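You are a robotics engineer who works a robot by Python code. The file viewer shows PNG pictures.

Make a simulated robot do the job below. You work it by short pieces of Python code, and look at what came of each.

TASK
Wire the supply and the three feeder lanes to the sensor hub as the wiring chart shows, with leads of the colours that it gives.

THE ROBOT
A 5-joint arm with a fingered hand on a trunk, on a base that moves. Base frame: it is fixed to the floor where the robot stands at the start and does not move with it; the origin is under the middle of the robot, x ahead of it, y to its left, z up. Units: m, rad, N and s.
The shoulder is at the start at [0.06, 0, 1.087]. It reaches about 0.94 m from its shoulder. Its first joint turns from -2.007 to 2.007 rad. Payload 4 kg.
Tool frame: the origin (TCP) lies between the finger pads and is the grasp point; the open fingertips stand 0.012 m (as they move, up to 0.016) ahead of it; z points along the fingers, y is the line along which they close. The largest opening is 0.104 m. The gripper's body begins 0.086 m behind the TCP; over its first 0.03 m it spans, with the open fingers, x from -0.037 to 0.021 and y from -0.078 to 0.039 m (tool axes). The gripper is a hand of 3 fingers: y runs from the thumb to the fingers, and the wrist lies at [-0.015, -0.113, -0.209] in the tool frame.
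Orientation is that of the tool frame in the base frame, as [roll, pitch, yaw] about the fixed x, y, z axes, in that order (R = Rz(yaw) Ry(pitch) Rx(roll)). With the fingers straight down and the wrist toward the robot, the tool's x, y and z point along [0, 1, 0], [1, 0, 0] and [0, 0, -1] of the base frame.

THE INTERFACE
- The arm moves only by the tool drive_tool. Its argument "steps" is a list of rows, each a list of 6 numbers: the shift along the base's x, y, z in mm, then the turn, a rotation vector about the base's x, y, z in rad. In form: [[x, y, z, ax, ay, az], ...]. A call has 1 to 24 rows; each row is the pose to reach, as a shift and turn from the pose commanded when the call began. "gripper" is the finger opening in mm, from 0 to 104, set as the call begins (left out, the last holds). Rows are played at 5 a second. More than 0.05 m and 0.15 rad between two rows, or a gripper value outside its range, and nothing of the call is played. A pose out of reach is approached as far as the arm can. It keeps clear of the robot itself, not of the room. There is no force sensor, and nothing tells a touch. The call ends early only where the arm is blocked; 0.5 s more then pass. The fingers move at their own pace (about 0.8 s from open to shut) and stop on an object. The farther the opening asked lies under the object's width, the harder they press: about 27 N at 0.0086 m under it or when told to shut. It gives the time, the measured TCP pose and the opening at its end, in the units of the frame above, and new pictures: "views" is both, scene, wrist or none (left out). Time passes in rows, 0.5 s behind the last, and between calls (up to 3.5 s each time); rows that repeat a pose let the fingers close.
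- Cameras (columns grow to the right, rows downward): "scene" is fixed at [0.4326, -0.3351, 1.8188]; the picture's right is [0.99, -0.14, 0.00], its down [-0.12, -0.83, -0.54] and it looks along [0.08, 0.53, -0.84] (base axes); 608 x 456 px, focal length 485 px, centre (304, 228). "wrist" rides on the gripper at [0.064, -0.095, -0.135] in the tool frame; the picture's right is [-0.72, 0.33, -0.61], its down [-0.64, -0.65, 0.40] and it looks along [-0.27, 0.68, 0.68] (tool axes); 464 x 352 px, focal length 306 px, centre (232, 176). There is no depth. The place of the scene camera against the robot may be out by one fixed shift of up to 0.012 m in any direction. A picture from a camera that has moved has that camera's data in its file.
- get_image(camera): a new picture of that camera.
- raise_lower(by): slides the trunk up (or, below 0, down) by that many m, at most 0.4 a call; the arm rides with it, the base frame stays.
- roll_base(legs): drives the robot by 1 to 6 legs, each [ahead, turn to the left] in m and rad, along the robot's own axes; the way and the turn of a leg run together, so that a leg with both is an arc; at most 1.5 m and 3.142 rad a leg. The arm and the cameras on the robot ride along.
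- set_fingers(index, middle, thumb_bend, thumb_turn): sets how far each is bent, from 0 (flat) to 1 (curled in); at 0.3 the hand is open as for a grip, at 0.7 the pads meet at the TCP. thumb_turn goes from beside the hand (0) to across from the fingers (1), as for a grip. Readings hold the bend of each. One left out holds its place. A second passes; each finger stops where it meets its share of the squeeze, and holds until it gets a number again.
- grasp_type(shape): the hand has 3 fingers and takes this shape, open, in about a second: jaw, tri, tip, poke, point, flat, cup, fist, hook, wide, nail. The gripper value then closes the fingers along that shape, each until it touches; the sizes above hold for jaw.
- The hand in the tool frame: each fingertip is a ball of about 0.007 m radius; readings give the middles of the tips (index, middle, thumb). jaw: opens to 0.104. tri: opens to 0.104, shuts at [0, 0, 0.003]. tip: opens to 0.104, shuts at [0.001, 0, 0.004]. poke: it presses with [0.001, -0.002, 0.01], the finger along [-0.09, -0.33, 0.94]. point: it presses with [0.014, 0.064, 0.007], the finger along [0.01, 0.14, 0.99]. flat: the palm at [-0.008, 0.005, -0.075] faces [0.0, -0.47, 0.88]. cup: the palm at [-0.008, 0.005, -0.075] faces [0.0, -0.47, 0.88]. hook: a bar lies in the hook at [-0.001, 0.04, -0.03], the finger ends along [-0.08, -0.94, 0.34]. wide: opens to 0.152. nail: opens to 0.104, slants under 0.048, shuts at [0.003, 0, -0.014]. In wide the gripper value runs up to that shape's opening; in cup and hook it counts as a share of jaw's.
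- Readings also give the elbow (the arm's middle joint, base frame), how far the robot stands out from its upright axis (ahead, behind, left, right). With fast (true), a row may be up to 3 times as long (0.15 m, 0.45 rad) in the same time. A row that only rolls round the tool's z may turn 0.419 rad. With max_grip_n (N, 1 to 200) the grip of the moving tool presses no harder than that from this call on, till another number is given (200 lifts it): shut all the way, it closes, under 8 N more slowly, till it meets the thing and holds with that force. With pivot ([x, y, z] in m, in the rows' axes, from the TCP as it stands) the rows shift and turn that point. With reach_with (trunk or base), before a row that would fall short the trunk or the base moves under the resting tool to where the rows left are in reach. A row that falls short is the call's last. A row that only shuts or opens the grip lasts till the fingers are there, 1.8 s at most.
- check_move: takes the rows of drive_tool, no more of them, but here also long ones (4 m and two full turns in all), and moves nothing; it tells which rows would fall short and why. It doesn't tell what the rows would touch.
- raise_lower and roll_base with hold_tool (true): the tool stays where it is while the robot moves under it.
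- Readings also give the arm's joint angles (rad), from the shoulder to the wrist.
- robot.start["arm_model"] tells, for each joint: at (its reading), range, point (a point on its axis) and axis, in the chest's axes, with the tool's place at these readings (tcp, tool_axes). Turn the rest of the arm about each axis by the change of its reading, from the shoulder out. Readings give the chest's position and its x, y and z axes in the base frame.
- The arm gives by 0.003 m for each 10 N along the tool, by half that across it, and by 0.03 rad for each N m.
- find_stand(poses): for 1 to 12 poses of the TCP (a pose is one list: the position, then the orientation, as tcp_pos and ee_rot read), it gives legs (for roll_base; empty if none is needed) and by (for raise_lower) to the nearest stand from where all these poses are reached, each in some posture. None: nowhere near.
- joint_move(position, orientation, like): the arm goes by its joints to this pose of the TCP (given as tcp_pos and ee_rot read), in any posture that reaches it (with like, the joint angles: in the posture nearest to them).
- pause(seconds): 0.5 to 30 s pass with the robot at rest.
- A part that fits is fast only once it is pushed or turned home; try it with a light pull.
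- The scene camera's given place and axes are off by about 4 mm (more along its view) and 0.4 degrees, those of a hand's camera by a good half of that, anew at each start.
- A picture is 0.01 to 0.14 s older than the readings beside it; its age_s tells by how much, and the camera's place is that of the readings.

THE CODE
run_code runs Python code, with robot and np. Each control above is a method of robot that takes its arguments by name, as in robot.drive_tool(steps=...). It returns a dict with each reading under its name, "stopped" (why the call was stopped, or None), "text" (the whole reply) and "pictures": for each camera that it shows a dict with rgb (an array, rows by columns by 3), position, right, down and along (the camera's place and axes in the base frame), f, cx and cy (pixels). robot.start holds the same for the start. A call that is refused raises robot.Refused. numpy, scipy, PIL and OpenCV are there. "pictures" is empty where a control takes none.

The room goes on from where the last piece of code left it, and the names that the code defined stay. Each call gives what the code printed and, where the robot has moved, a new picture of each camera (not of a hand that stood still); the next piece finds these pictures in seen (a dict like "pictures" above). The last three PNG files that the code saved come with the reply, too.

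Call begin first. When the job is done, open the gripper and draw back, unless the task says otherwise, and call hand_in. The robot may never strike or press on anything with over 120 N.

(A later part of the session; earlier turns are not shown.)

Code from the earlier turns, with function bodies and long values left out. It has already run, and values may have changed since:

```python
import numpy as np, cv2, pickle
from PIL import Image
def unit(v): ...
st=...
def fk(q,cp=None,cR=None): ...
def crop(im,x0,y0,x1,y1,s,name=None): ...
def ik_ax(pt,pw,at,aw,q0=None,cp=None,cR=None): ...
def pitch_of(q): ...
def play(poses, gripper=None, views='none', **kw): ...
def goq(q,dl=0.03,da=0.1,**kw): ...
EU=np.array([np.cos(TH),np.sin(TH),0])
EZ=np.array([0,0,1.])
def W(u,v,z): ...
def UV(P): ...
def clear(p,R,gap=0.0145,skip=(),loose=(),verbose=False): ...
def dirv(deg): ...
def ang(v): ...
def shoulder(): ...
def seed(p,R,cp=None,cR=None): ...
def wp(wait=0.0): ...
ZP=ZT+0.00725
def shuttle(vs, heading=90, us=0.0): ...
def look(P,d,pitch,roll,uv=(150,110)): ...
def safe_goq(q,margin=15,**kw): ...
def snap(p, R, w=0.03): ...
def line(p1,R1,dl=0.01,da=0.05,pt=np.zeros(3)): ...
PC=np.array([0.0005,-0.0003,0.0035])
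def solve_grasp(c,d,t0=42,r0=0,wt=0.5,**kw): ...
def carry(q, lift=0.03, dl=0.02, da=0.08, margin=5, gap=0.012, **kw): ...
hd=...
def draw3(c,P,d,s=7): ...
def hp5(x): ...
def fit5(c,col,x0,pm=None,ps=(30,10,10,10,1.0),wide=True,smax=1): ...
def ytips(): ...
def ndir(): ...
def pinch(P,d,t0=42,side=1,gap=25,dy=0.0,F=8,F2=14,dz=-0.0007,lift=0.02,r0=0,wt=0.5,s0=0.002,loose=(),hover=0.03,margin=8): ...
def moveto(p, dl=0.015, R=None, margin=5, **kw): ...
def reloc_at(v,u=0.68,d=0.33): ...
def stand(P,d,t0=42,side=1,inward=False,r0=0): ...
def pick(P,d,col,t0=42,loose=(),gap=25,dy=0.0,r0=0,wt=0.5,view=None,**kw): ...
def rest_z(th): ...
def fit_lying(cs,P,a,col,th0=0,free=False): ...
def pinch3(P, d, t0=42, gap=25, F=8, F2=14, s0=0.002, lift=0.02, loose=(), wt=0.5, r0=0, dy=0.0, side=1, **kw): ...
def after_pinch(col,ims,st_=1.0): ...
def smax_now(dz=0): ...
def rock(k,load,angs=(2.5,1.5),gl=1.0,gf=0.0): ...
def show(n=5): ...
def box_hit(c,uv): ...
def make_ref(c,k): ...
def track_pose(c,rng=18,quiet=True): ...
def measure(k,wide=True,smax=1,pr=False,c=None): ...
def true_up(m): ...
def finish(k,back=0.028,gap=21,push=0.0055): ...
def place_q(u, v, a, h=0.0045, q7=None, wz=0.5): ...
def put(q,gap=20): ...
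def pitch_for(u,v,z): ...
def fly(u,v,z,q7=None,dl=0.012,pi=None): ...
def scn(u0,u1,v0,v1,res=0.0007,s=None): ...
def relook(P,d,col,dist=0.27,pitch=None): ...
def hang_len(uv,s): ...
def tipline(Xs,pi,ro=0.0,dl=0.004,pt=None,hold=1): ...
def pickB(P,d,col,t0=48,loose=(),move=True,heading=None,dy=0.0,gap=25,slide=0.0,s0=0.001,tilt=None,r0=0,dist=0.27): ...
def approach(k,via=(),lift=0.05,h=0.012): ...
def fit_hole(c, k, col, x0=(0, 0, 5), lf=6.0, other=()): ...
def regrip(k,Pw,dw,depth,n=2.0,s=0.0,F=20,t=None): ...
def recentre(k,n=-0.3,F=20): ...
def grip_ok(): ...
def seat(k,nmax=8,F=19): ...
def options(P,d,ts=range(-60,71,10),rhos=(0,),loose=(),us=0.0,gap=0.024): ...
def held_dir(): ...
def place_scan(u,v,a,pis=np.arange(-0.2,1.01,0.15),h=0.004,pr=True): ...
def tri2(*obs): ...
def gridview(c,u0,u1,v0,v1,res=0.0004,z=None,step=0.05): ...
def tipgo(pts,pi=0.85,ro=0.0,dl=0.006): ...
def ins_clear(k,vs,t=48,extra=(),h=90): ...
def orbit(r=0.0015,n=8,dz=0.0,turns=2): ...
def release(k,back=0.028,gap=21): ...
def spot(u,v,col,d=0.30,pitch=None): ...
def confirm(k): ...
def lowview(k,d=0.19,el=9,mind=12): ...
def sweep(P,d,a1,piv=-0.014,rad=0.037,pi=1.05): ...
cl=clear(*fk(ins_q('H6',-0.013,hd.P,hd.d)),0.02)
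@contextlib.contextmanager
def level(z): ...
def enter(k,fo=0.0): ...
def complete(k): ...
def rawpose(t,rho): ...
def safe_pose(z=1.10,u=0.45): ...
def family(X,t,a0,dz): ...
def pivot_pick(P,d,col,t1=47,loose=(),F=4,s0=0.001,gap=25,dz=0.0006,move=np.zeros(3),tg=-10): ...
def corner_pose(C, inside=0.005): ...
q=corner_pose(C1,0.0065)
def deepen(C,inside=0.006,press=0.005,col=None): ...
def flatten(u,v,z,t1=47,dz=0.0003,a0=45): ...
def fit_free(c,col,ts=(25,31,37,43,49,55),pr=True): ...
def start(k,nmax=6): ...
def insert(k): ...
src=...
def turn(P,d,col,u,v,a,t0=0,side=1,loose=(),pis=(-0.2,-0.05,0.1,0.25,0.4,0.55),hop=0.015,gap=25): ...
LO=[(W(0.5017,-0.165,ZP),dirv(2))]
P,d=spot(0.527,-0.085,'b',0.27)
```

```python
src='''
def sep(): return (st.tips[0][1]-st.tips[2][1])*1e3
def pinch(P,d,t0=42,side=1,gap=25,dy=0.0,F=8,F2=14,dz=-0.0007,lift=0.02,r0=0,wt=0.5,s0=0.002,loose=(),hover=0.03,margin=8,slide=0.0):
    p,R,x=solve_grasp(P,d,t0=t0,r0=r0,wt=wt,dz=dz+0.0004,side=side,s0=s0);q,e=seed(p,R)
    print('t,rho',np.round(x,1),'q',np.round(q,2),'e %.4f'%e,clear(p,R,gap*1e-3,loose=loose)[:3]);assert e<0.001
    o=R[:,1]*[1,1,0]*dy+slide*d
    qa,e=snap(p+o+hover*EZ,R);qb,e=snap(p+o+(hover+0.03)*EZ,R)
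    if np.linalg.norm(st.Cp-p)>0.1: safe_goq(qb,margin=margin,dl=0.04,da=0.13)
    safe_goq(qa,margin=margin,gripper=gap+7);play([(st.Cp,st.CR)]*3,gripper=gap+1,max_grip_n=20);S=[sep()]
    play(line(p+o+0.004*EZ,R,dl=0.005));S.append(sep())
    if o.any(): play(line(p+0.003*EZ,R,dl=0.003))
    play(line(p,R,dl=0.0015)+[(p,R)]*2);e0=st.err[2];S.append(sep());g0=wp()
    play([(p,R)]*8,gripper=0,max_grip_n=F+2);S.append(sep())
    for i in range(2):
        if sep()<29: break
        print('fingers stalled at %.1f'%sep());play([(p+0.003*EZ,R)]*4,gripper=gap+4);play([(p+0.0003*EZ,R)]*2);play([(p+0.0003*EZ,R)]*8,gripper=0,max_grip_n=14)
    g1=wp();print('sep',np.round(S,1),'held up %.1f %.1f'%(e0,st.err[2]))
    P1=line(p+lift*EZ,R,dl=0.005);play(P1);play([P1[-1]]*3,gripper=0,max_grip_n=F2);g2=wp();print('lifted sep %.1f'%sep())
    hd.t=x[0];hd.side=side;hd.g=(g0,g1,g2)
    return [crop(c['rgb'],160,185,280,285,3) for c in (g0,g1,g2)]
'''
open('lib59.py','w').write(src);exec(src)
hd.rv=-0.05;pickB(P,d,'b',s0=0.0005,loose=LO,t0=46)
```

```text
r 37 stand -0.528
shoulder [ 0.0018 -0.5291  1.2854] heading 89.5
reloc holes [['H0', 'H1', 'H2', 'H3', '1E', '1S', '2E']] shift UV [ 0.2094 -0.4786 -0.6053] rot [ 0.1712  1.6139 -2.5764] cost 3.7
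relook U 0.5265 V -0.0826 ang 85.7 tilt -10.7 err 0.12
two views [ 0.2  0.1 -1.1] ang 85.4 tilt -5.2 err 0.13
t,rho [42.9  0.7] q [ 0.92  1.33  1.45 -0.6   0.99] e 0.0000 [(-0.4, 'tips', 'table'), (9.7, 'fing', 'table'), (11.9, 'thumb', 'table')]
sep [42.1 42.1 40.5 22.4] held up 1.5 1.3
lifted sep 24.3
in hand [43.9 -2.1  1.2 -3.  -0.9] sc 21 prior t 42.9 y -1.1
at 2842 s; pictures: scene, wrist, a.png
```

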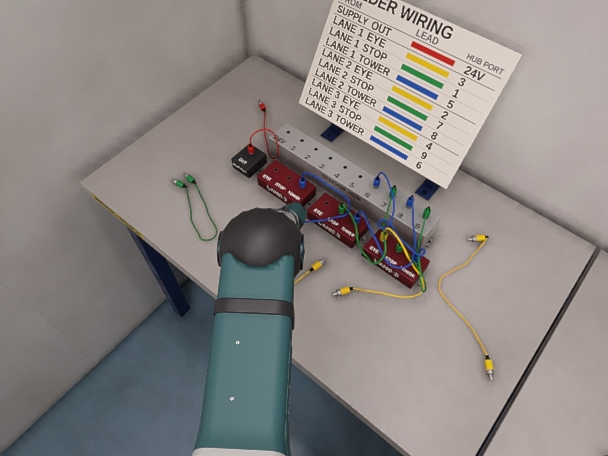

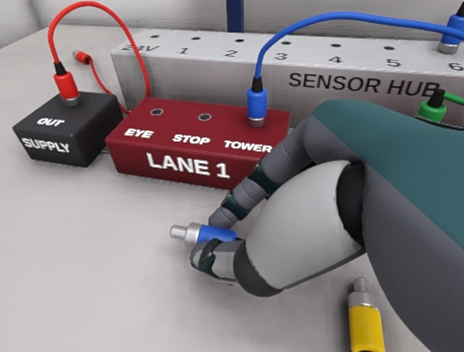

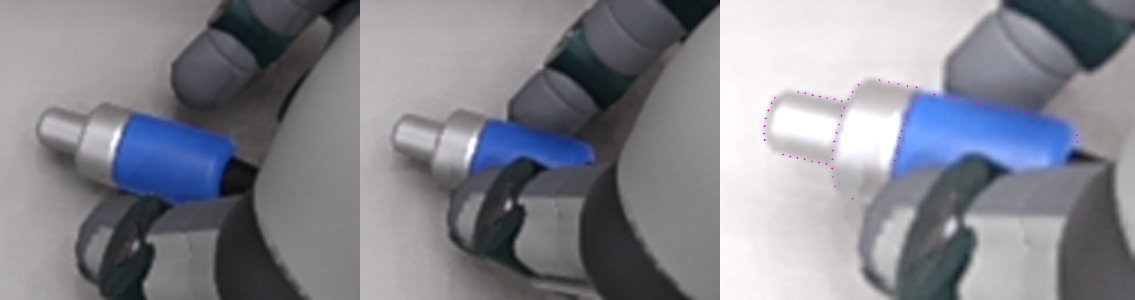

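```python
src='''
def edge_pose(v,a=90,u=0.5945,z=0.8966):
    Pc=hd.P+hd.d*((PC-hd.P)@hd.d);X=W(u,v,z+0.0073);w=st.cR.T@(X-shoulder())
    q,e=ik_ax(Pc,X,hd.d,dirv(a),np.array([-np.arctan2(w[1],w[0]),1.25,1.6,-0.7,0.8]));p,R=fk(q)
    T=UV(p+np.array([[0.0005,0.0143,0.004],[0.0005,-0.0143,0.003]])@R.T);print('v %.2f dir %.0f e %.4f rho %.1f'%(v,a,e,np.degrees(np.arcsin(R[2,1]))),np.round((T-[0.591,v,z])*1e3,1).tolist(),clear(p,R,0.0145)[:3]);return q
def deepen(C=None,inside=0.006,press=0.005,q=None):
    q=corner_pose(C,inside) if q is None else q;p,R=fk(q)
    moveto(st.Cp*[1,1,0]+EZ*max(st.Cp[2],p[2]+0.016),dl=0.012);carry(snap(p+0.016*EZ,R)[0],lift=0.0,dl=0.012,margin=3);play(line(p,R,dl=0.004))
    Pc=hd.P+hd.d*((PC-hd.P)@hd.d);X=p+R@Pc;dw=R@hd.d;lat=np.cross(EZ,dw);P=[]
    for i in range(18):
        a=np.radians(2.5)*np.sin(i*np.pi/3)*(2<i<16);qq,e=ik_ax(Pc,X-press*min(1,(i+1)/4)*EZ,hd.d,unit(dw+a*lat),q);P.append(fk(qq))
    g0=wp();play(P);g1=wp();print('held',st.err[2],st.tips[[0,2],1]);play(line(p+0.012*EZ,R,dl=0.005)+[(p+0.012*EZ,R)]);g2=wp()
    y=ytips()+0.9;hd.pm=[hd.x[0],hd.x[1]+1,hd.x[2],hd.x[3],(y+hd.x[4])/2];hd.ps=[2.5,3,4,6,0.5]
    hd.x,sc=fit5(g2,hd.col,hd.pm,pm=hd.pm,ps=hd.ps);hd.P,hd.d=hp5(hd.x);hd.pm[0]=hd.x[0];hd.ps[0]=1.0;print('in hand',np.round(hd.x,1),'sc %.0f'%sc,st.tips[[0,2],1])
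    Image.fromarray(np.hstack([crop(x['rgb'],160,185,280,285,3) for x in (g0,g1)]+[cv2.resize(draw3(g2,hd.P,hd.d),(415,300))])).save('a.png')
'''
open('lib60.py','w').write(src);exec(src)
for v in (-0.06,-0.165):
    for a in (90,97,104): edge_pose(v,a)
```

```text
v -0.06 dir 90 e 0.0000 rho 11.4 [[18.1, -0.4, 12.0], [-10.1, 0.4, 7.1]] [(0.5, 'mid', 'plug1T'), (4.5, 'fing', 'plug1T'), (5.0, 'tips', 'L1')]
v -0.06 dir 97 e 0.0084 rho 44.6 [[11.8, 2.1, 19.2], [-9.0, 1.2, -0.4]] [(1.7, 'tips', 'L1'), (14.9, 'wrist', 'table'), (17.3, 'thumb', 'L1')]
v -0.06 dir 104 e 0.0320 rho 44.6 [[8.2, 7.0, 19.2], [-12.6, 5.9, -0.4]] [(5.2, 'tips', 'L1'), (14.9, 'wrist', 'table'), (20.3, 'mid', 'plug1T')]
v -0.17 dir 90 e 0.0084 rho 44.8 [[11.9, 1.2, 19.3], [-8.8, 2.9, -0.4]] [(1.5, 'tips', 'L2'), (14.2, 'wrist', 'table'), (18.7, 'thumb', 'L2')]
v -0.17 dir 97 e 0.0318 rho 44.8 [[8.7, 6.9, 19.3], [-12.1, 8.4, -0.4]] [(4.7, 'tips', 'L2'), (14.2, 'wrist', 'table'), (21.5, 'mid', 'L2')]
v -0.17 dir 104 e 0.0552 rho 44.8 [[5.4, 12.5, 19.3], [-15.3, 13.7, -0.4]] [(8.0, 'tips', 'L2'), (14.2, 'wrist', 'table'), (22.7, 'mid', 'L2')]
at 2842 s; pictures: none, as the robot has not moved
```

```python
def edge_auto(v,rho=14,u=0.595):
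    import io,contextlib
    best=None
    for a in np.arange(60,105,0.5):
        with contextlib.redirect_stdout(io.StringIO()): q=edge_pose(v,a,u)
        R=fk(q)[1];r=np.degrees(np.arcsin(R[2,1]));dw=R@hd.d
        if abs(dw[2])<0.01 and abs(ang(dw)-a)<0.5 and (best is None or abs(r-rho)<best[0]): best=(abs(r-rho),a)
    return edge_pose(v,best[1],u)
open('lib61.py','w').write('# edge_auto defined in session\n')
q=edge_auto(-0.165);cl=clear(*fk(q),0.0145);assert cl[0][0]>2 
deepen(q=q,press=0.005)
```

```text
v -0.17 dir 84 e 0.0000 rho 13.5 [[18.2, -2.1, 12.6], [-9.5, 1.9, 6.6]] [(1.1, 'mid', 'plug2S'), (4.2, 'tips', 'L2'), (11.8, 'fing', 'plug2S')]
Traceback (most recent call last):
  File "code255", line 10, in <module>
    q=edge_auto(-0.165);cl=clear(*fk(q),0.0145);assert cl[0][0]>2
                                                       ^^^^^^^^^^
AssertionError
at 2842 s; pictures: none, as the robot has not moved
```

```python
q=edge_auto(-0.146,u=0.594);cl=clear(*fk(q),0.0145);print(cl);assert cl[0][0]>2.5
deepen(q=q,press=0.005)
```

```text
v -0.15 dir 85 e 0.0000 rho 13.8 [[17.3, -1.7, 12.6], [-10.5, 1.6, 6.5]] [(5.0, 'tips', 'L2'), (8.5, 'mid', 'plug2S'), (16.4, 'fing', 'L2')]
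[(5.0, 'tips', 'L2'), (8.5, 'mid', 'plug2S'), (16.4, 'fing', 'L2'), (21.0, 'mid', 'L2'), (22.7, 'thumb', 'L2')]
Traceback (most recent call last):
  File "code256", line 2, in <module>
    deepen(q=q,press=0.005)
    ~~~~~~^^^^^^^^^^^^^^^^^
Refused: row 8 steps farther than a row can; nothing moved
at 2846 s; pictures: scene, wrist
```

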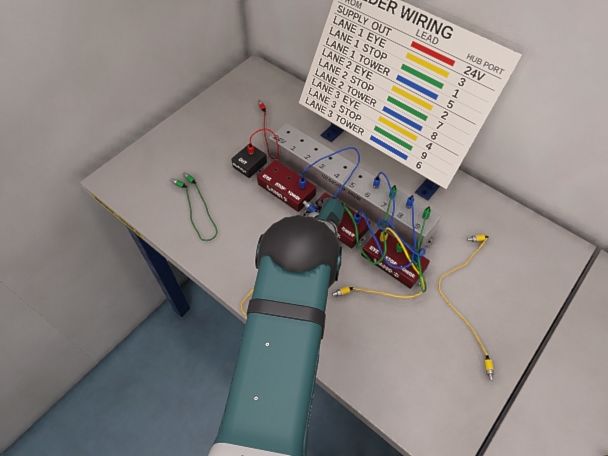

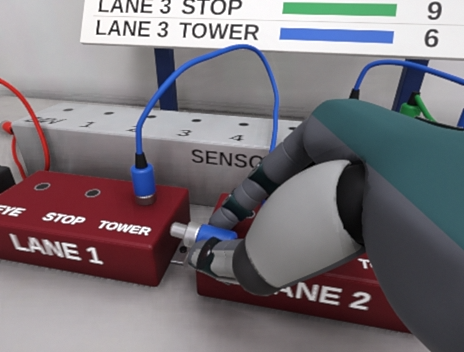

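```python
src=open('lib60.py').read().replace("a=np.radians(2.5)*np.sin(i*np.pi/3)*(2<i<16);qq,e=ik_ax(Pc,X-press*min(1,(i+1)/4)*EZ,hd.d,unit(dw+a*lat),q);P.append(fk(qq))","a=0.04*np.sin(i*np.pi/3)*(2<i<16);qq,e=ik_roll(Pc,X-press*min(1,(i+1)/4)*EZ,pitch_of(q),q[4]+a,q);P.append(fk(qq))")
open('lib60.py','w').write(src);exec(src)
deepen(q=q,press=0.005)
```

```text
held 2.756807051294996 [ 0.0101 -0.0127]
in hand [45.8 -2.4  2.1 -7.9 -1.4] sc 27 [ 0.0089 -0.0148]
at 2854 s; pictures: scene, wrist, a.png
```

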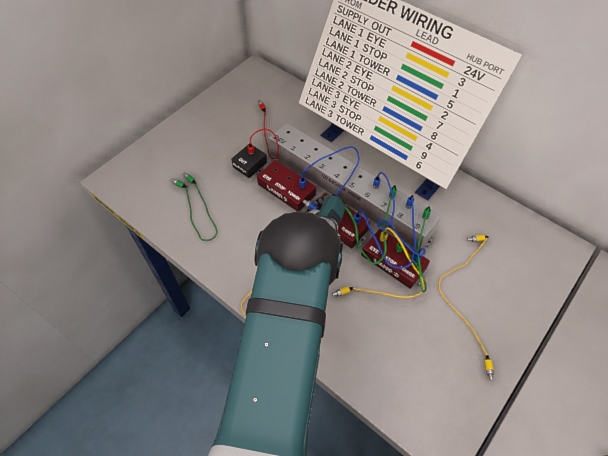

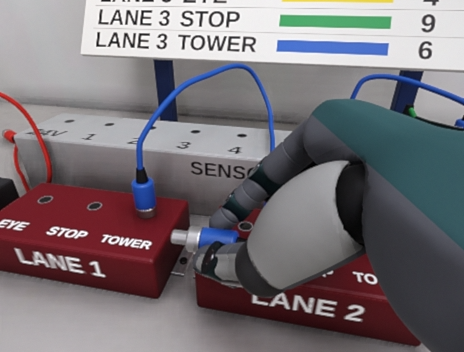

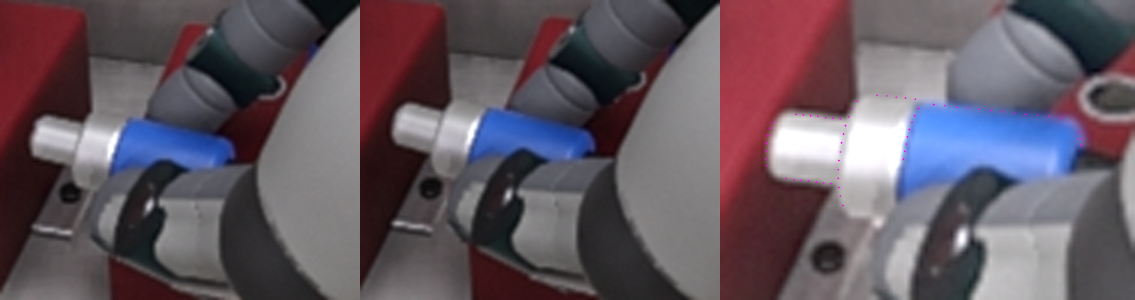

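```python
m=approach('H5',lift=0.06,via=[(0.60,-0.25,1.01),(0.66,-0.23,1.04)]);show(1)
```

```text
holes [('H2', [0.1, -2.9]), ('H3', [-0.1, -2.5]), ('H4', [-0.2, -2.3]), ('H5', [-0.5, -2.2])] dUV [ 1.3 -0.9 -0. ] rot [-0.9 -2.1 -3.7]
x [44.1 -1.9  1.2 -0.7 -1.4] sc 22 nh 4| fwd 2.0 left 2.4 up 11.26 | lean 2.8 6.8 | held -0.0
at 2868 s; pictures: scene, wrist, a.png
```

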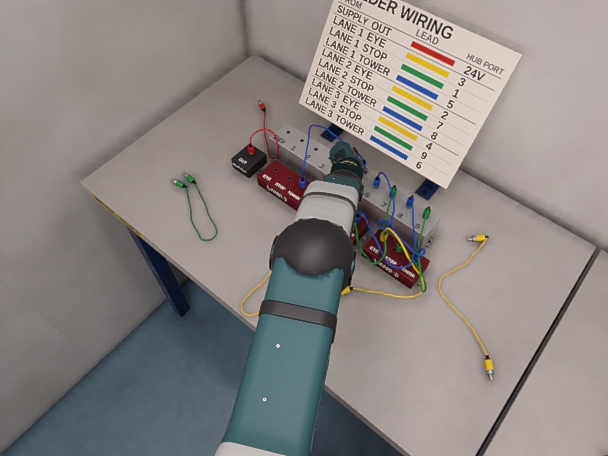

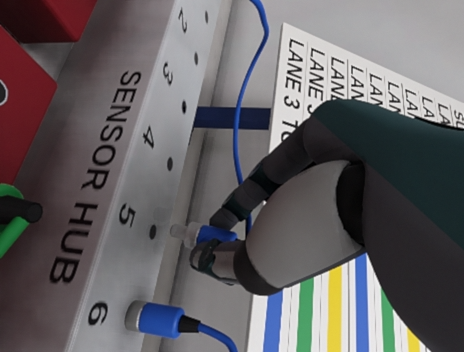

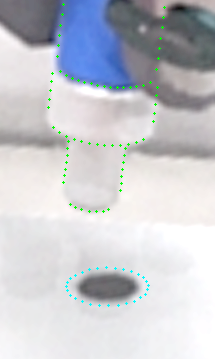

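```python
ok=insert('H5')
```

```text
x [43.6 -2.   1.1 -0.9 -1.3] sc 20 nh 4| fwd 0.1 left 0.4 up 3.33 | lean -0.5 -0.0 | held -0.0
x [43.7 -2.   1.2 -0.5 -1.3] sc 22 nh 4| fwd 0.3 left 0.5 up 2.18 | lean -0.2 0.2 | held 0.2
x [43.7 -2.   1.2 -0.6 -1.3] sc 22 nh 4| fwd -0.2 left 0.2 up 1.00 | lean -0.3 0.1 | held -0.2
x [44.1 -2.3  1.4 -0.4 -1.3] sc 19 nh 30| fwd 0.4 left 0.2 up -0.58 | lean 0.2 0.1 | held 0.3
on the rim: searching
x [44.1 -1.6  1.9 -0.6 -1.1] sc 19 nh 30| fwd -0.2 left -0.1 up -0.22 | lean 0.1 -0.2 | held 0.1
x [43.6 -0.9  1.2 -1.6 -1.3] sc 23 nh 4| fwd -1.2 left 0.1 up 2.35 | lean -0.9 -0.7 | held 0.4
lifted again
NOT ENTERED
at 2875 s; pictures: scene, wrist, a.png
```

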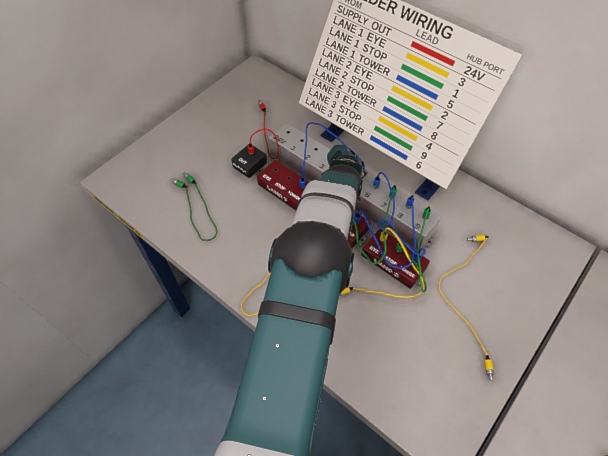

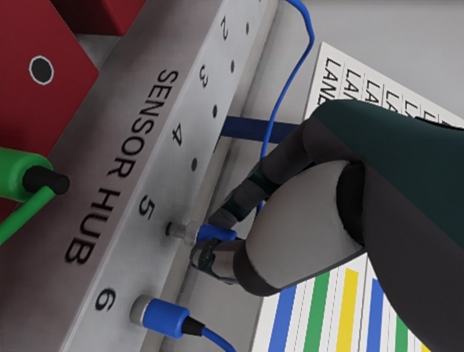

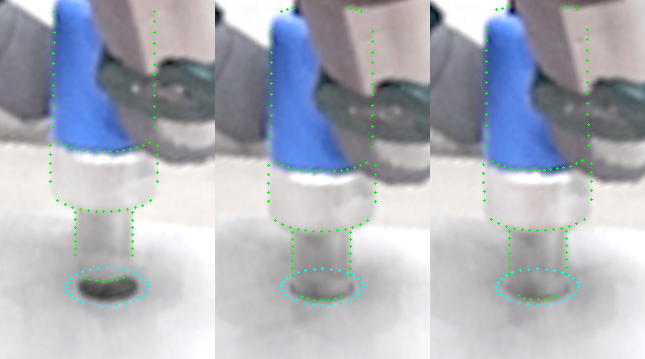

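```python
src=open('lib47.py').read()
a=src.index("    if true_up(m)>-0.0005:\n        print('on the rim");b=src.index("    print('true up %.2f'")
src=src[:a]+'''    for i in range(3):
        if true_up(m)<-0.0012 or hd.sc<9 or hd.x[1]<-3.8: break
        if hd.bias[2]-b0<0.0009: shift(-0.001*EZ,dl=0.001)
        else: print('searching');orbit(0.0012,turns=1)
        m=measure(k,True,0.024,pr=False);hd.ims.append(m['im'])
'''+src[b:]
open('lib47.py','w').write(src);exec(src)
ok=insert('H5')
```

```text
x [43.3 -0.9  1.2 -1.8 -1.2] sc 22 nh 4| fwd 0.2 left -0.3 up 3.08 | lean -0.4 -0.2 | held -0.0
x [43.1 -1.   1.2 -1.8 -1.2] sc 24 nh 4| fwd -0.6 left 0.6 up 1.74 | lean -0.6 -0.2 | held -0.1
x [43.1 -0.9  1.2 -1.8 -1.3] sc 23 nh 4| fwd 0.2 left -0.1 up 1.33 | lean -0.6 -0.2 | held -0.1
x [43.8 -1.5  1.2 -0.5 -1.1] sc 20 nh 30| fwd 1.3 left 0.0 up -0.34 | lean 0.7 0.5 | held 0.6
x [43.5 -1.4  1.4 -1.3 -1.1] sc 19 nh 30| fwd 1.2 left 0.1 up -0.97 | lean 0.2 -0.0 | held 0.8
searching
x [43.8 -1.6  1.2 -0.9 -1.1] sc 19 nh 30| fwd 0.9 left 0.1 up -1.25 | lean 0.6 0.2 | held 0.7
x [43.6 -1.5  1.4 -1.1 -1.2] sc 19 nh 30| fwd 0.8 left 0.1 up -1.51 | lean 0.4 0.2 | held 1.2
true up -1.30 load 1.4 gap 0.0062
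x [43.5 -2.1  0.9  0.4 -1.3] sc 18 nh 30| fwd 1.2 left -0.2 up -2.53 | lean 1.1 1.2 | held 1.4
   true up -2.24 load 1.5 [ 0.0079 -0.0156]
x [43.5 -2.   1.9  1.1 -1.2] sc 18 nh 30| fwd 2.0 left -0.0 up -2.80 | lean 1.6 0.7 | held 0.6
   true up -2.32 load 0.8 [ 0.0079 -0.0142]
x [43.6 -1.7  2.3  1.2 -1.2] sc 18 nh 30| fwd 1.7 left 0.1 up -2.74 | lean 1.7 0.9 | held 1.6
   true up -2.40 load 1.7 [ 0.0079 -0.0142]
x [43.6 -1.5  2.3  0.9 -1.1] sc 18 nh 30| fwd 1.2 left 0.2 up -3.68 | lean 1.4 -0.4 | held 0.8
   true up -3.44 load 1.0 [ 0.0095 -0.0143]
x [43.5 -1.8  2.4  1.1 -1.2] sc 17 nh 30| fwd 1.3 left 0.1 up -4.50 | lean 1.7 0.3 | held 2.0
   true up -4.28 load 2.1 nh 30
in hole: top leans fwd 3.5 left -0.2 depth 5.1 off -0.0 sc 26
x [43.8  0.3  0.1 -0.8  0.1] sc 23 nh 30| fwd -1.1 left 0.1 up -4.78 | lean -3.7 -0.9 | held 0.2
x [43.9  0.2  0.2  0.1  0.2] sc 23 nh 30| fwd 0.1 left 0.3 up -4.65 | lean 0.5 -0.3 | held 0.2
x [43.7  0.3  0.8 -0.4  0.1] sc 18 nh 30| fwd -0.5 left 0.3 up -5.82 | lean 0.1 -0.1 | held 3.4
   true up -6.01 load 3.3 nh 30
x [43.8  0.4  0.9 -1.4  0.1] sc 18 nh 30| fwd -0.7 left 0.1 up -6.77 | lean -0.1 -1.0 | held 4.1
   true up -6.99 load 3.9 nh 30
x [43.8  0.4  0.9 -1.2  0.1] sc 18 nh 30| fwd -0.9 left -0.0 up -8.07 | lean -0.3 0.0 | held 3.9
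   true up -8.33 load 3.8 nh 30
x [43.9  0.4  1.2 -1.2  0.1] sc 18 nh 30| fwd -1.0 left -0.1 up -9.06 | lean -0.2 -0.1 | held 3.9
   true up -9.37 load 3.7 nh 30
x [44.   0.2  1.2 -0.5  0.2] sc 18 nh 30| fwd -0.3 left 0.2 up -10.13 | lean 0.5 0.7 | held 4.1
   true up -10.29 load 3.9 nh 30
seat True
x [43.8  0.3  1.3 -1.3  0.1] sc 17 nh 30| fwd -0.7 left 0.4 up -10.97 | lean 0.0 0.2 | held 4.7
x [43.9  0.4 -0.3 -1.   0.1] sc 19 nh 30| fwd -0.8 left 0.0 up -10.90 | lean -0.1 0.2 | held -1.1
home -11.19, under pull -11.18 (pull 1.3 mm)
x [43.9  0.1  0.5  0.1  0.1] sc 18 nh 30| fwd -0.3 left 0.4 up -10.87 | lean 0.7 1.3 | held 3.4
finish True
at 2936 s; pictures: scene, wrist, a.png
```

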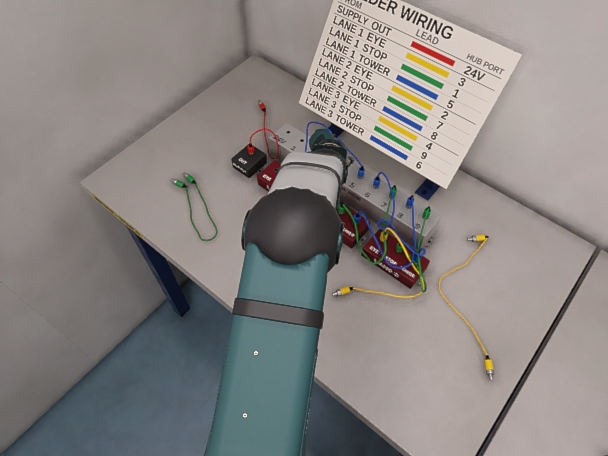

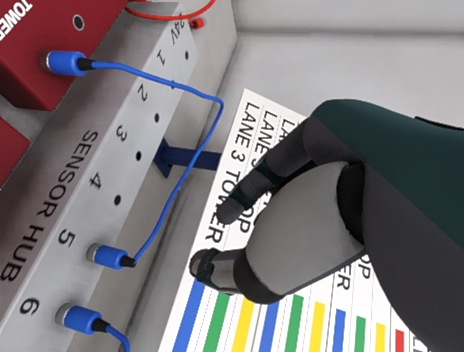

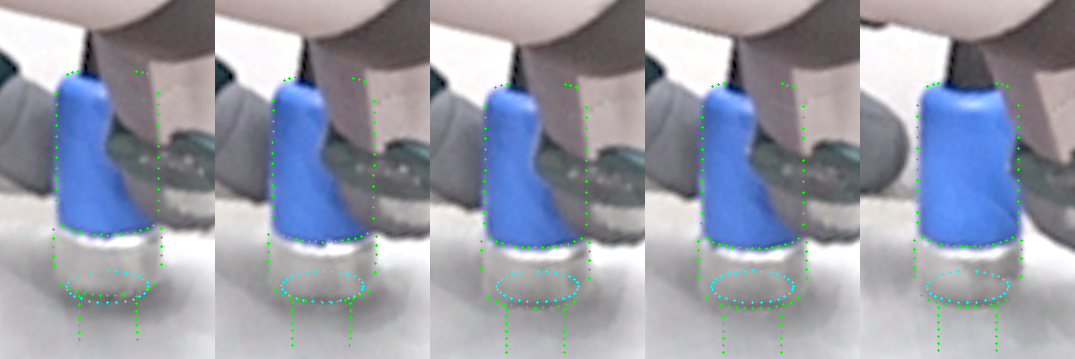

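```python
moveto(st.Cp+0.08*EZ-0.05*EU,dl=0.02);safe_pose()
q,e=look(W(0.60,-0.37,0.92),0.28,0.3,0.0,uv=(140,140));safe_goq(q,dl=0.04,da=0.13);c=wp(0.5)
Image.fromarray(crop(c['rgb'],0,0,330,300,3)).save('a.png')
q,e=look(W(0.62,-0.38,0.92),0.22,1.0,0.3,uv=(130,130));safe_goq(q,dl=0.04,da=0.13);c2=wp(0.5)
Image.fromarray(crop(c2['rgb'],0,0,330,300,3)).save('b.png')
```

```text
at 2945 s; pictures: scene, wrist, a.png, b.png
```

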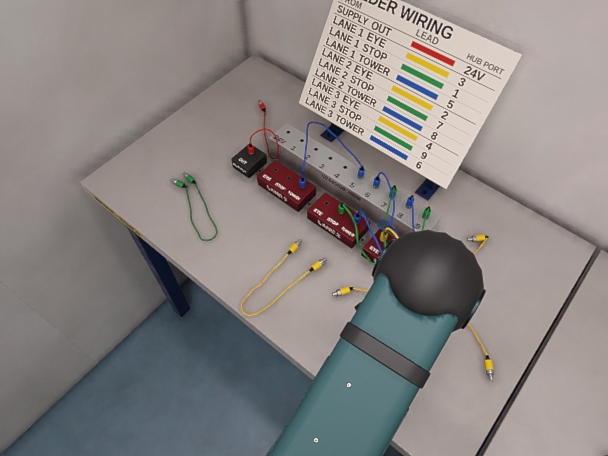

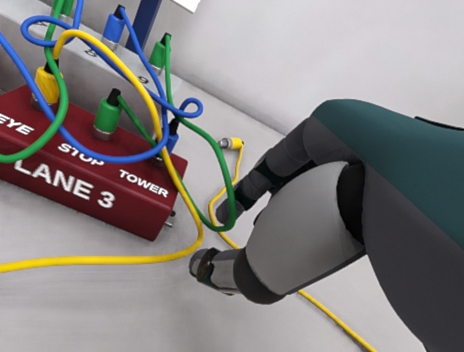

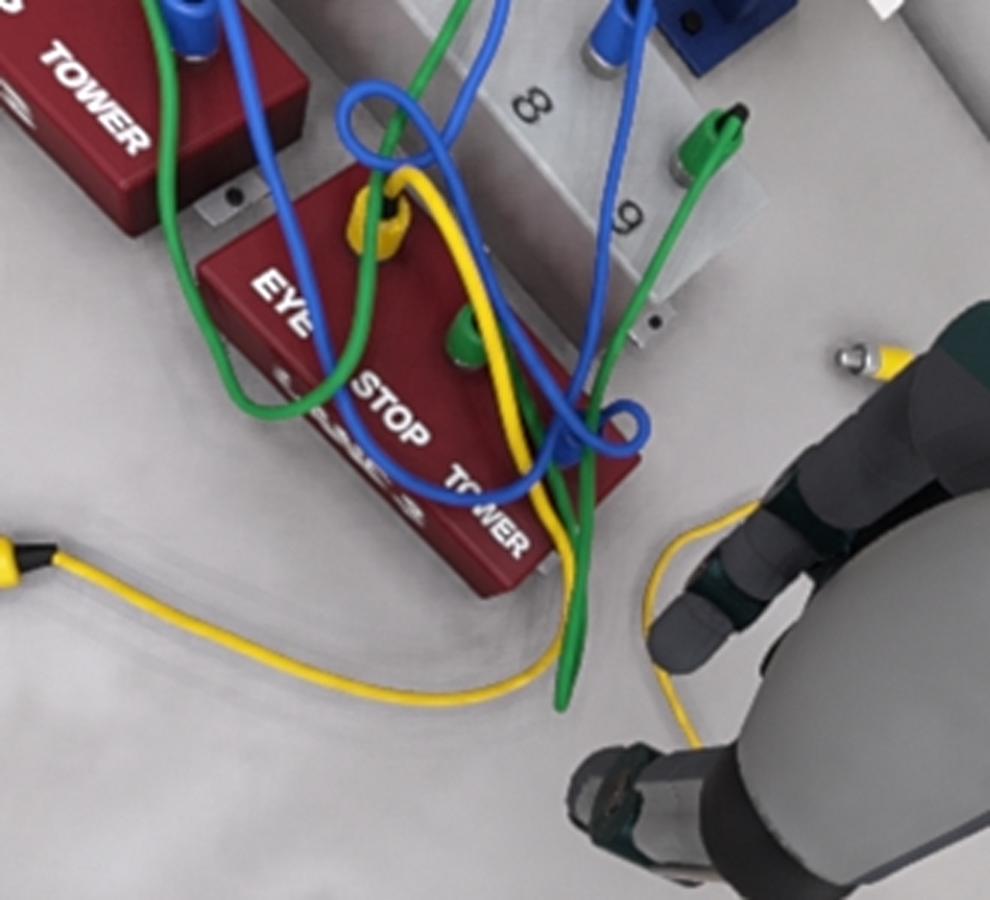

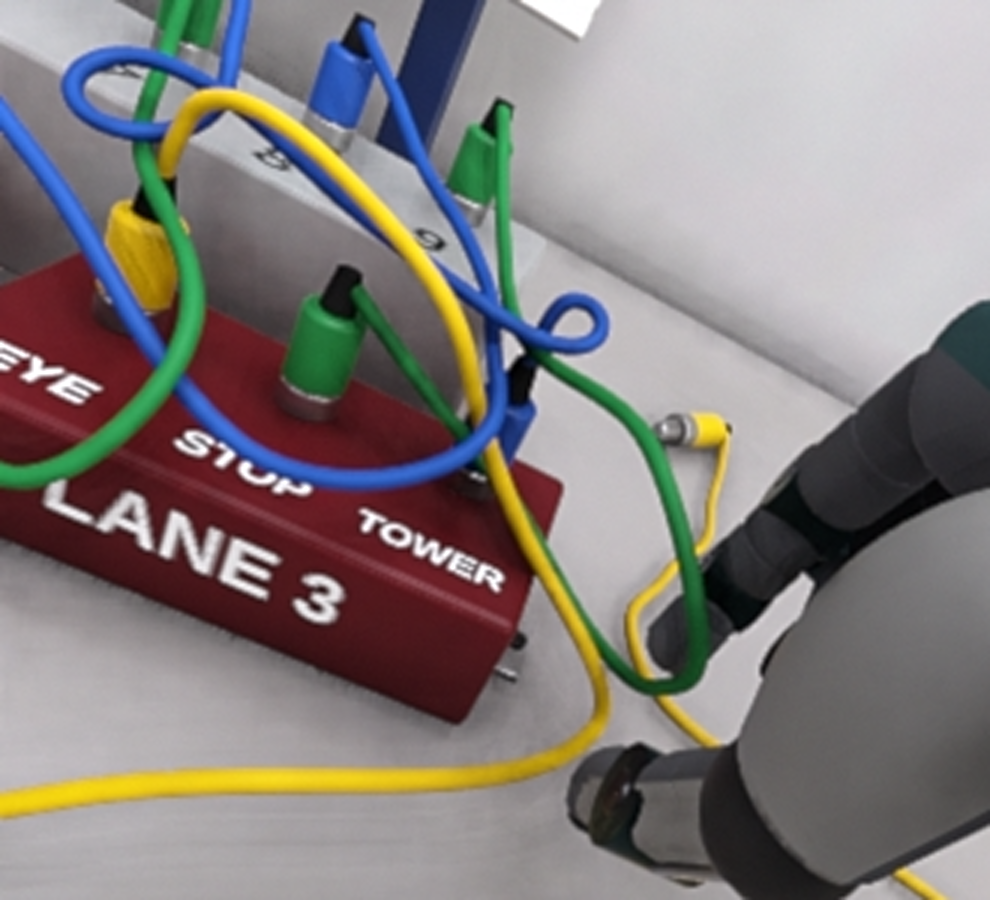

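```python
safe_pose();LO=[(W(0.4996,-0.234,ZP),dirv(-10)),(W(0.5017,-0.165,ZP),dirv(2))]
P,d=turn(W(0.493,-0.320,ZP),dirv(149),'y',0.520,-0.318,36,t0=-32,loose=LO,pis=(0.25,0.4))
```

```text
relook U 0.4931 V -0.3201 ang 149.6 tilt -3.4 err 0.13
t,rho [-31.6   0. ] q [ 1.13  1.1   1.97 -0.75 -0.8 ] e 0.0000 [(-0.3, 'tips', 'table'), (8.8, 'fing', 'table'), (13.8, 'thumb', 'table')]
sep [40.8 40.8 40.7 23.2] held up 0.5 2.6
lifted sep 23.8
pi 0.25 q7 1.00 ang 33 tilt -39 centre up 9.9 plug gap 2.7 [(1.5, 'tips', 'table'), (7.9, 'fing', 'table')]
pi 0.40 q7 1.00 ang 35 tilt -47 centre up 10.4 plug gap 1.0 [(3.5, 'tips', 'table'), (10.9, 'fing', 'table')]
[1.25 1.08 1.61 0.2  1.  ]
0 y U 0.5188 V -0.3085 ang 24.8 err 0.12
1 y U 0.4994 V -0.2352 ang -11.1 err 0.13
at 2977 s; pictures: scene, wrist, a.png
```

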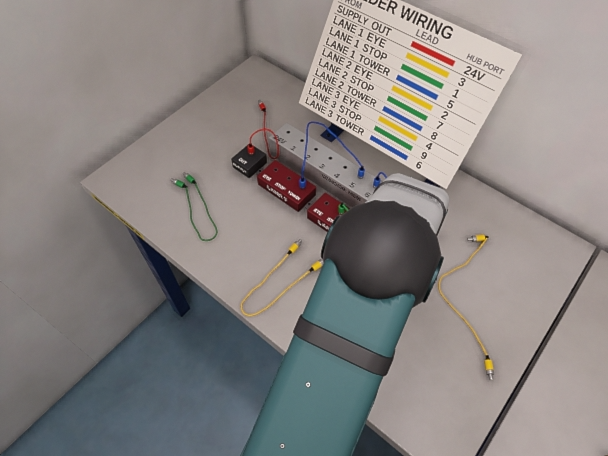

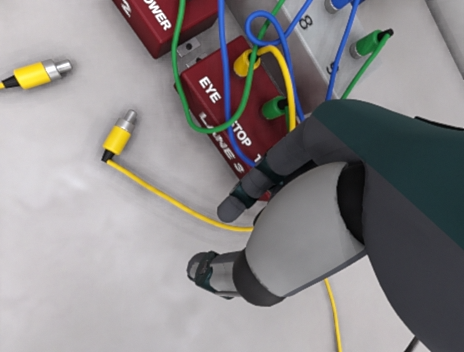

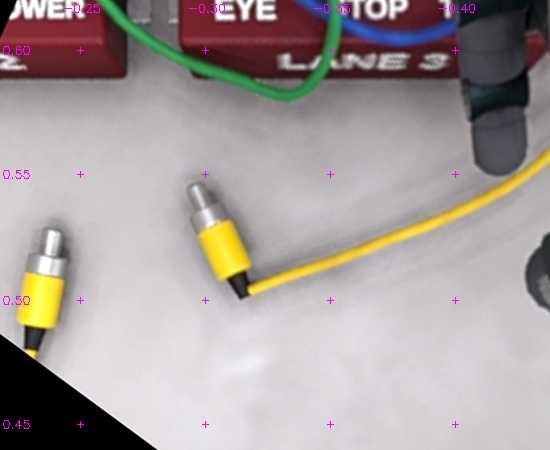

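```python
hd.rv=-0.06;pickB(P,d,'y',s0=0.0005,loose=LO)
```

```text
r -21 stand -0.166
shoulder [ 0.0305 -0.1671  1.2861] heading 64.8
reloc holes [['H1', 'H3', 'H4', '1E', '1S', '2E']] shift UV [-0.5532  0.4582 -0.7622] rot [-1.5491  0.9607  1.8945] cost 2.5
relook U 0.5203 V -0.3072 ang 25.4 tilt -2.1 err 0.14
two views [-0.2 -0.2 -0.1] ang 25.4 tilt -2.5 err 0.14
t,rho [47.   0.2] q [ 1.48  1.25  2.06 -1.17  1.06] e 0.0000 [(-0.3, 'tips', 'table'), (8.8, 'fing', 'table'), (11.1, 'thumb', 'table')]
sep [40.1 40.1 26.7 24.7] held up -0.5 -0.4
lifted sep 24.6
in hand [48.7 -1.9  0.3 -1.8  0.8] sc 28 prior t 47.0 y 0.5
at 3002 s; pictures: scene, wrist, a.png
```

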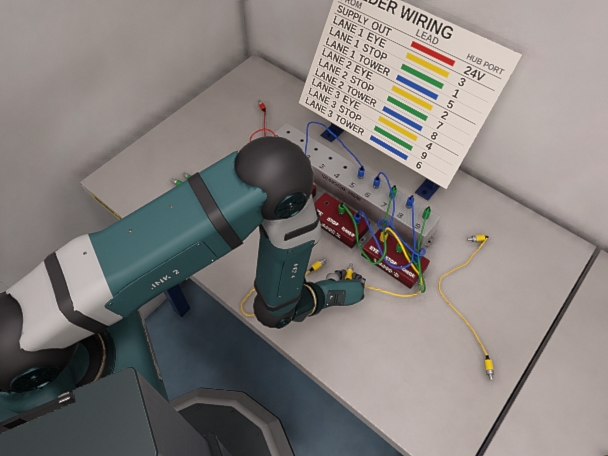

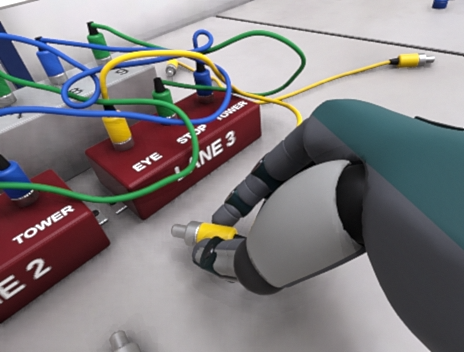

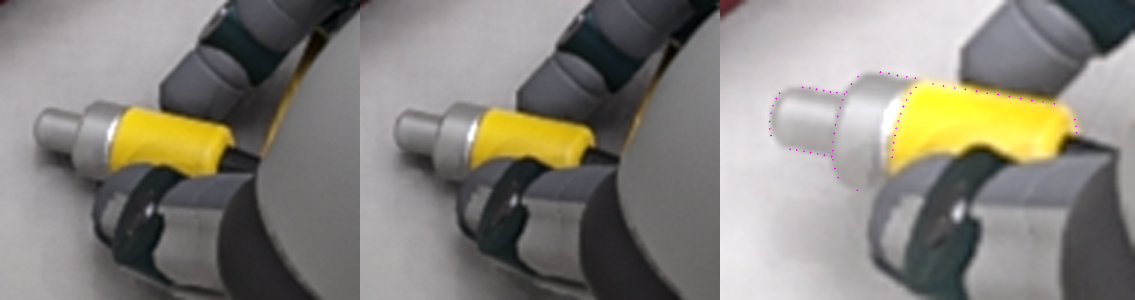

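```python
import glob, os, time
import ast,re
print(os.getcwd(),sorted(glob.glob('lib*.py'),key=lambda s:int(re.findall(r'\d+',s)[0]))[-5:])
SRC={}
for fn in sorted(glob.glob('lib*.py'),key=lambda s:int(re.findall(r'\d+',s)[0])):
    t=open(fn).read()
    try: tr=ast.parse(t)
    except Exception as e: print(fn,e); continue
    for nd in tr.body:
        if isinstance(nd,(ast.FunctionDef,ast.ClassDef)): SRC[nd.name]=(fn,ast.get_source_segment(t,nd))
def src(*ns):
    for n in ns:
        if n in SRC: print('#',SRC[n][0]);print(SRC[n][1])
        else: print('??',n)
print(sorted(SRC))
src('insert','ins_clear','start','seat','finish','confirm','release','recentre','complete','rock','measure','tip_to','shift')
```

```text
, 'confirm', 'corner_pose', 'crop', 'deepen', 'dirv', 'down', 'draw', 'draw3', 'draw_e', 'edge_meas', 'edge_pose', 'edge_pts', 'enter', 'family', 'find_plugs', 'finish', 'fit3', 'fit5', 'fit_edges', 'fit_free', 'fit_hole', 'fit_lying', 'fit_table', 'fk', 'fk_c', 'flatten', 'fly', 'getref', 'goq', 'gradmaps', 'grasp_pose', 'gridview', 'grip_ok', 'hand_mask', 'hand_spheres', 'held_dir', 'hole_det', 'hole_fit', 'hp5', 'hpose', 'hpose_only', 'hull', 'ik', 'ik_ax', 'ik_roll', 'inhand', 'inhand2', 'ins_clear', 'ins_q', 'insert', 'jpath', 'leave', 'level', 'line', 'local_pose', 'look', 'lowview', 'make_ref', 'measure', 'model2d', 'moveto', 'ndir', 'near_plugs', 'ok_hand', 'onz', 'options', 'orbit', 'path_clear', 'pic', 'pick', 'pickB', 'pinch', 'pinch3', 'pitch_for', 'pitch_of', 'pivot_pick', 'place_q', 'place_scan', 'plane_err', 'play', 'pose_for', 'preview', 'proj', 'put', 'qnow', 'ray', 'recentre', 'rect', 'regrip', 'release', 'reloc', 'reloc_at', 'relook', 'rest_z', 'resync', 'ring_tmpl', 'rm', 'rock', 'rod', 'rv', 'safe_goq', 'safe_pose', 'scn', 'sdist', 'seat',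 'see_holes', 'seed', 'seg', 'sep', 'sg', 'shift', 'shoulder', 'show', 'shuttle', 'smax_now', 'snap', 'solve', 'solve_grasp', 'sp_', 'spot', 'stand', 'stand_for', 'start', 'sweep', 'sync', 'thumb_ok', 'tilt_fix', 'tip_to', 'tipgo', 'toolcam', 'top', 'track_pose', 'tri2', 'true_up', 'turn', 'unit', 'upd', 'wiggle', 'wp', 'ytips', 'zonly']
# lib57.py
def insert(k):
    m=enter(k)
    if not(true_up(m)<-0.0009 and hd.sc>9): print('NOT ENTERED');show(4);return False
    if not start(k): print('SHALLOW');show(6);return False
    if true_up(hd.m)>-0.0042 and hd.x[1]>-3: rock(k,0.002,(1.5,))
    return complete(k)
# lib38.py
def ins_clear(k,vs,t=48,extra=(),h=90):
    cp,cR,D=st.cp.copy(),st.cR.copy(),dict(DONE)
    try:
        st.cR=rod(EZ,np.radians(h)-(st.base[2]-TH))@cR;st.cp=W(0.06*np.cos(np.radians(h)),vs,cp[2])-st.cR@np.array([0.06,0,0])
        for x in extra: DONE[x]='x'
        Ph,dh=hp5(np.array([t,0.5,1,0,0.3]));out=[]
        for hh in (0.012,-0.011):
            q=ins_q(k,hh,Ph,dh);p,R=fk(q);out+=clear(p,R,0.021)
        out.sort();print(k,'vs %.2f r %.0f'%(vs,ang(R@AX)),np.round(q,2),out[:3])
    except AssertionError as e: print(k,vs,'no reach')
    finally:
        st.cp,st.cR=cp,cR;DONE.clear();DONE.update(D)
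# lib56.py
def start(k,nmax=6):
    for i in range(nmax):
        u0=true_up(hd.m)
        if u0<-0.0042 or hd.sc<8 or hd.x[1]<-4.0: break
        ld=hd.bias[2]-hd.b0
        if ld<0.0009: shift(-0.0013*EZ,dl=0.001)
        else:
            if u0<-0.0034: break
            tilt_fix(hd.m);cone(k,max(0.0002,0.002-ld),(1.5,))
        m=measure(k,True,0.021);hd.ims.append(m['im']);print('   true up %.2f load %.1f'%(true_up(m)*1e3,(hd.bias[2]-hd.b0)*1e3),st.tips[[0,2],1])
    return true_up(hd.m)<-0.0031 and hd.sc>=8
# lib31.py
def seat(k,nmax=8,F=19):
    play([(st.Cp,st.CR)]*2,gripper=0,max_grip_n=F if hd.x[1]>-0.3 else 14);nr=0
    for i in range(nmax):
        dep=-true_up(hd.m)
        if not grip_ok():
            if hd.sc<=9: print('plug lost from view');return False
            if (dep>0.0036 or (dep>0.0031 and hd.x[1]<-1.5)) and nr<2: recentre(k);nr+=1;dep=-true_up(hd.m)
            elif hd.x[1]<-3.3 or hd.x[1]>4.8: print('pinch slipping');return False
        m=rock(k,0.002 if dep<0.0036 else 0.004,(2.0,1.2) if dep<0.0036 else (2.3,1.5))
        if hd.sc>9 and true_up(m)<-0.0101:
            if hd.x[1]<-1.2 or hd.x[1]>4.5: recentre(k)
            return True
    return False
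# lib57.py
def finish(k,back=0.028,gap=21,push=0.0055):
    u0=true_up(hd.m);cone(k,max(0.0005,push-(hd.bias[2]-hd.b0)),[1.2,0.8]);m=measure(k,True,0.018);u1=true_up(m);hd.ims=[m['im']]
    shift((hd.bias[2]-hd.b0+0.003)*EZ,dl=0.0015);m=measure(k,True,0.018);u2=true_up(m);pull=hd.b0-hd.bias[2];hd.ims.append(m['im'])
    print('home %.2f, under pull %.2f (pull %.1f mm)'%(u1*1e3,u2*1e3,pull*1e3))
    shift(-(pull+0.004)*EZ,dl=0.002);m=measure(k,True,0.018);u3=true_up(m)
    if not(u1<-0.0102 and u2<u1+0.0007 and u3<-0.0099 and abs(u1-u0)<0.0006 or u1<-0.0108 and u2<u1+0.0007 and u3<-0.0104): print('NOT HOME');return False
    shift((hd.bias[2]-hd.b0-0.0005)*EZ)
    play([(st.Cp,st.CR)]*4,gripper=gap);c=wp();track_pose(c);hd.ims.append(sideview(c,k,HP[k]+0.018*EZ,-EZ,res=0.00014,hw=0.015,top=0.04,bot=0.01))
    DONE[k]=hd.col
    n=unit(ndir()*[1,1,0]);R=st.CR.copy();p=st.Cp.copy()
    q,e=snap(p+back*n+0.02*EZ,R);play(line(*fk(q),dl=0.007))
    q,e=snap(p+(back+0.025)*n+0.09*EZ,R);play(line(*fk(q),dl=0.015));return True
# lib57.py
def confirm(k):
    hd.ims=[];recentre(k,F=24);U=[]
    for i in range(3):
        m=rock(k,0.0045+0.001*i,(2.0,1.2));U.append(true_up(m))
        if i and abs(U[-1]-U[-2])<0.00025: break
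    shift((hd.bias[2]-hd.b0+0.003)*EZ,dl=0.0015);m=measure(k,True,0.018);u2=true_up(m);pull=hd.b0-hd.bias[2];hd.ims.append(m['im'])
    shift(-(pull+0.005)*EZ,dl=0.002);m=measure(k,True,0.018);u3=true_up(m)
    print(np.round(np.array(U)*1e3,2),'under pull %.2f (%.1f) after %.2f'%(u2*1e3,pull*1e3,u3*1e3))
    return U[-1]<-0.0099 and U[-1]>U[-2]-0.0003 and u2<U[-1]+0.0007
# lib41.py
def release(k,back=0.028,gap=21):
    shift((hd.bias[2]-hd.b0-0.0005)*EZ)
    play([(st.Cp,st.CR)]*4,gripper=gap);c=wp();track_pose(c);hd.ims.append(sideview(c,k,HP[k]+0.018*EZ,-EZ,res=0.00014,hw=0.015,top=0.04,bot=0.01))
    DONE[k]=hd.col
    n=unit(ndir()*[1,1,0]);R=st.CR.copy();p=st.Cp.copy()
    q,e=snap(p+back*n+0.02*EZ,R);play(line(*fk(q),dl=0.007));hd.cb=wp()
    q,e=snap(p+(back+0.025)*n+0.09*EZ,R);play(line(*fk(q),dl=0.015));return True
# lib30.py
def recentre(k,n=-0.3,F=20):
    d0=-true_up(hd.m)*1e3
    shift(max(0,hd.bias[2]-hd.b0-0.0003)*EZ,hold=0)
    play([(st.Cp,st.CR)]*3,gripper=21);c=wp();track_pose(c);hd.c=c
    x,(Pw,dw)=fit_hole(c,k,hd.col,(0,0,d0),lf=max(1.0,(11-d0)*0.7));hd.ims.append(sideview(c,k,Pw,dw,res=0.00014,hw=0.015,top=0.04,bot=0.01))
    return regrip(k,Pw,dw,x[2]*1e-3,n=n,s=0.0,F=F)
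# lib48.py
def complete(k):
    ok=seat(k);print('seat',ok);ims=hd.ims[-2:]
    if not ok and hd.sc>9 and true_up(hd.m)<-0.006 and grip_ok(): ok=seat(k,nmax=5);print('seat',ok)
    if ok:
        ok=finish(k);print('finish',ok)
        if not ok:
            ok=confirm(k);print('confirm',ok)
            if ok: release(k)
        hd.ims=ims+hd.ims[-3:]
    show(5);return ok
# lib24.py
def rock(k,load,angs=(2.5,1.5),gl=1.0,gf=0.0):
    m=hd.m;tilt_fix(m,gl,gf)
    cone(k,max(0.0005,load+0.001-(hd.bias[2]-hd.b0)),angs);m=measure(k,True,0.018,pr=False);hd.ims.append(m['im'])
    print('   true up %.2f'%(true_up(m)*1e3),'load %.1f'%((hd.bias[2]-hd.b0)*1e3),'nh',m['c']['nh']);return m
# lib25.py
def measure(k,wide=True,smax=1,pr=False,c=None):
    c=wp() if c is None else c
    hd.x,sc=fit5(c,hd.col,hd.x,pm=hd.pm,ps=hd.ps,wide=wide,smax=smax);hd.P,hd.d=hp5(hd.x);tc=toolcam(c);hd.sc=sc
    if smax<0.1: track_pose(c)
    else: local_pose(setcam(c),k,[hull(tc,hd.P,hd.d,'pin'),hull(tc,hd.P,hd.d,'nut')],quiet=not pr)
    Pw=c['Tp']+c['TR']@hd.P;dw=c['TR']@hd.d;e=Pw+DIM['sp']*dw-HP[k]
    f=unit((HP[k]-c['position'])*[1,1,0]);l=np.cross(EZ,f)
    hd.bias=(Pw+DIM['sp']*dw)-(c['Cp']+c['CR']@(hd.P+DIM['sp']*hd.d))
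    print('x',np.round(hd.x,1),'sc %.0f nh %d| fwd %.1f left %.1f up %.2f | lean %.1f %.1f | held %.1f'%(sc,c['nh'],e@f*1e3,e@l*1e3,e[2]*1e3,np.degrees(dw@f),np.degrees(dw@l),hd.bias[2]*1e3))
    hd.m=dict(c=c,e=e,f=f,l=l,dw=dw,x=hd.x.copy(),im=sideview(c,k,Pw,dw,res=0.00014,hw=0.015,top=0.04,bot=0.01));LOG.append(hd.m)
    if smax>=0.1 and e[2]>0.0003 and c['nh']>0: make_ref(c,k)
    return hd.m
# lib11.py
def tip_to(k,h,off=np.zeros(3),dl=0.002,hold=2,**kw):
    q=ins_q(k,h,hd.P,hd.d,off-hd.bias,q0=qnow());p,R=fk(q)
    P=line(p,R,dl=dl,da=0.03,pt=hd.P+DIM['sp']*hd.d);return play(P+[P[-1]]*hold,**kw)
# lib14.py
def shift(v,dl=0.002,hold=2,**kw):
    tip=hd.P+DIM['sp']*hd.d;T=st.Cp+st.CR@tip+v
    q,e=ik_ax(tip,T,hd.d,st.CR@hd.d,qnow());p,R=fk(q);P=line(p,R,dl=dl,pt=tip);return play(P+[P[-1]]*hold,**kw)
at 3002 s; pictures: none, as the robot has not moved
```

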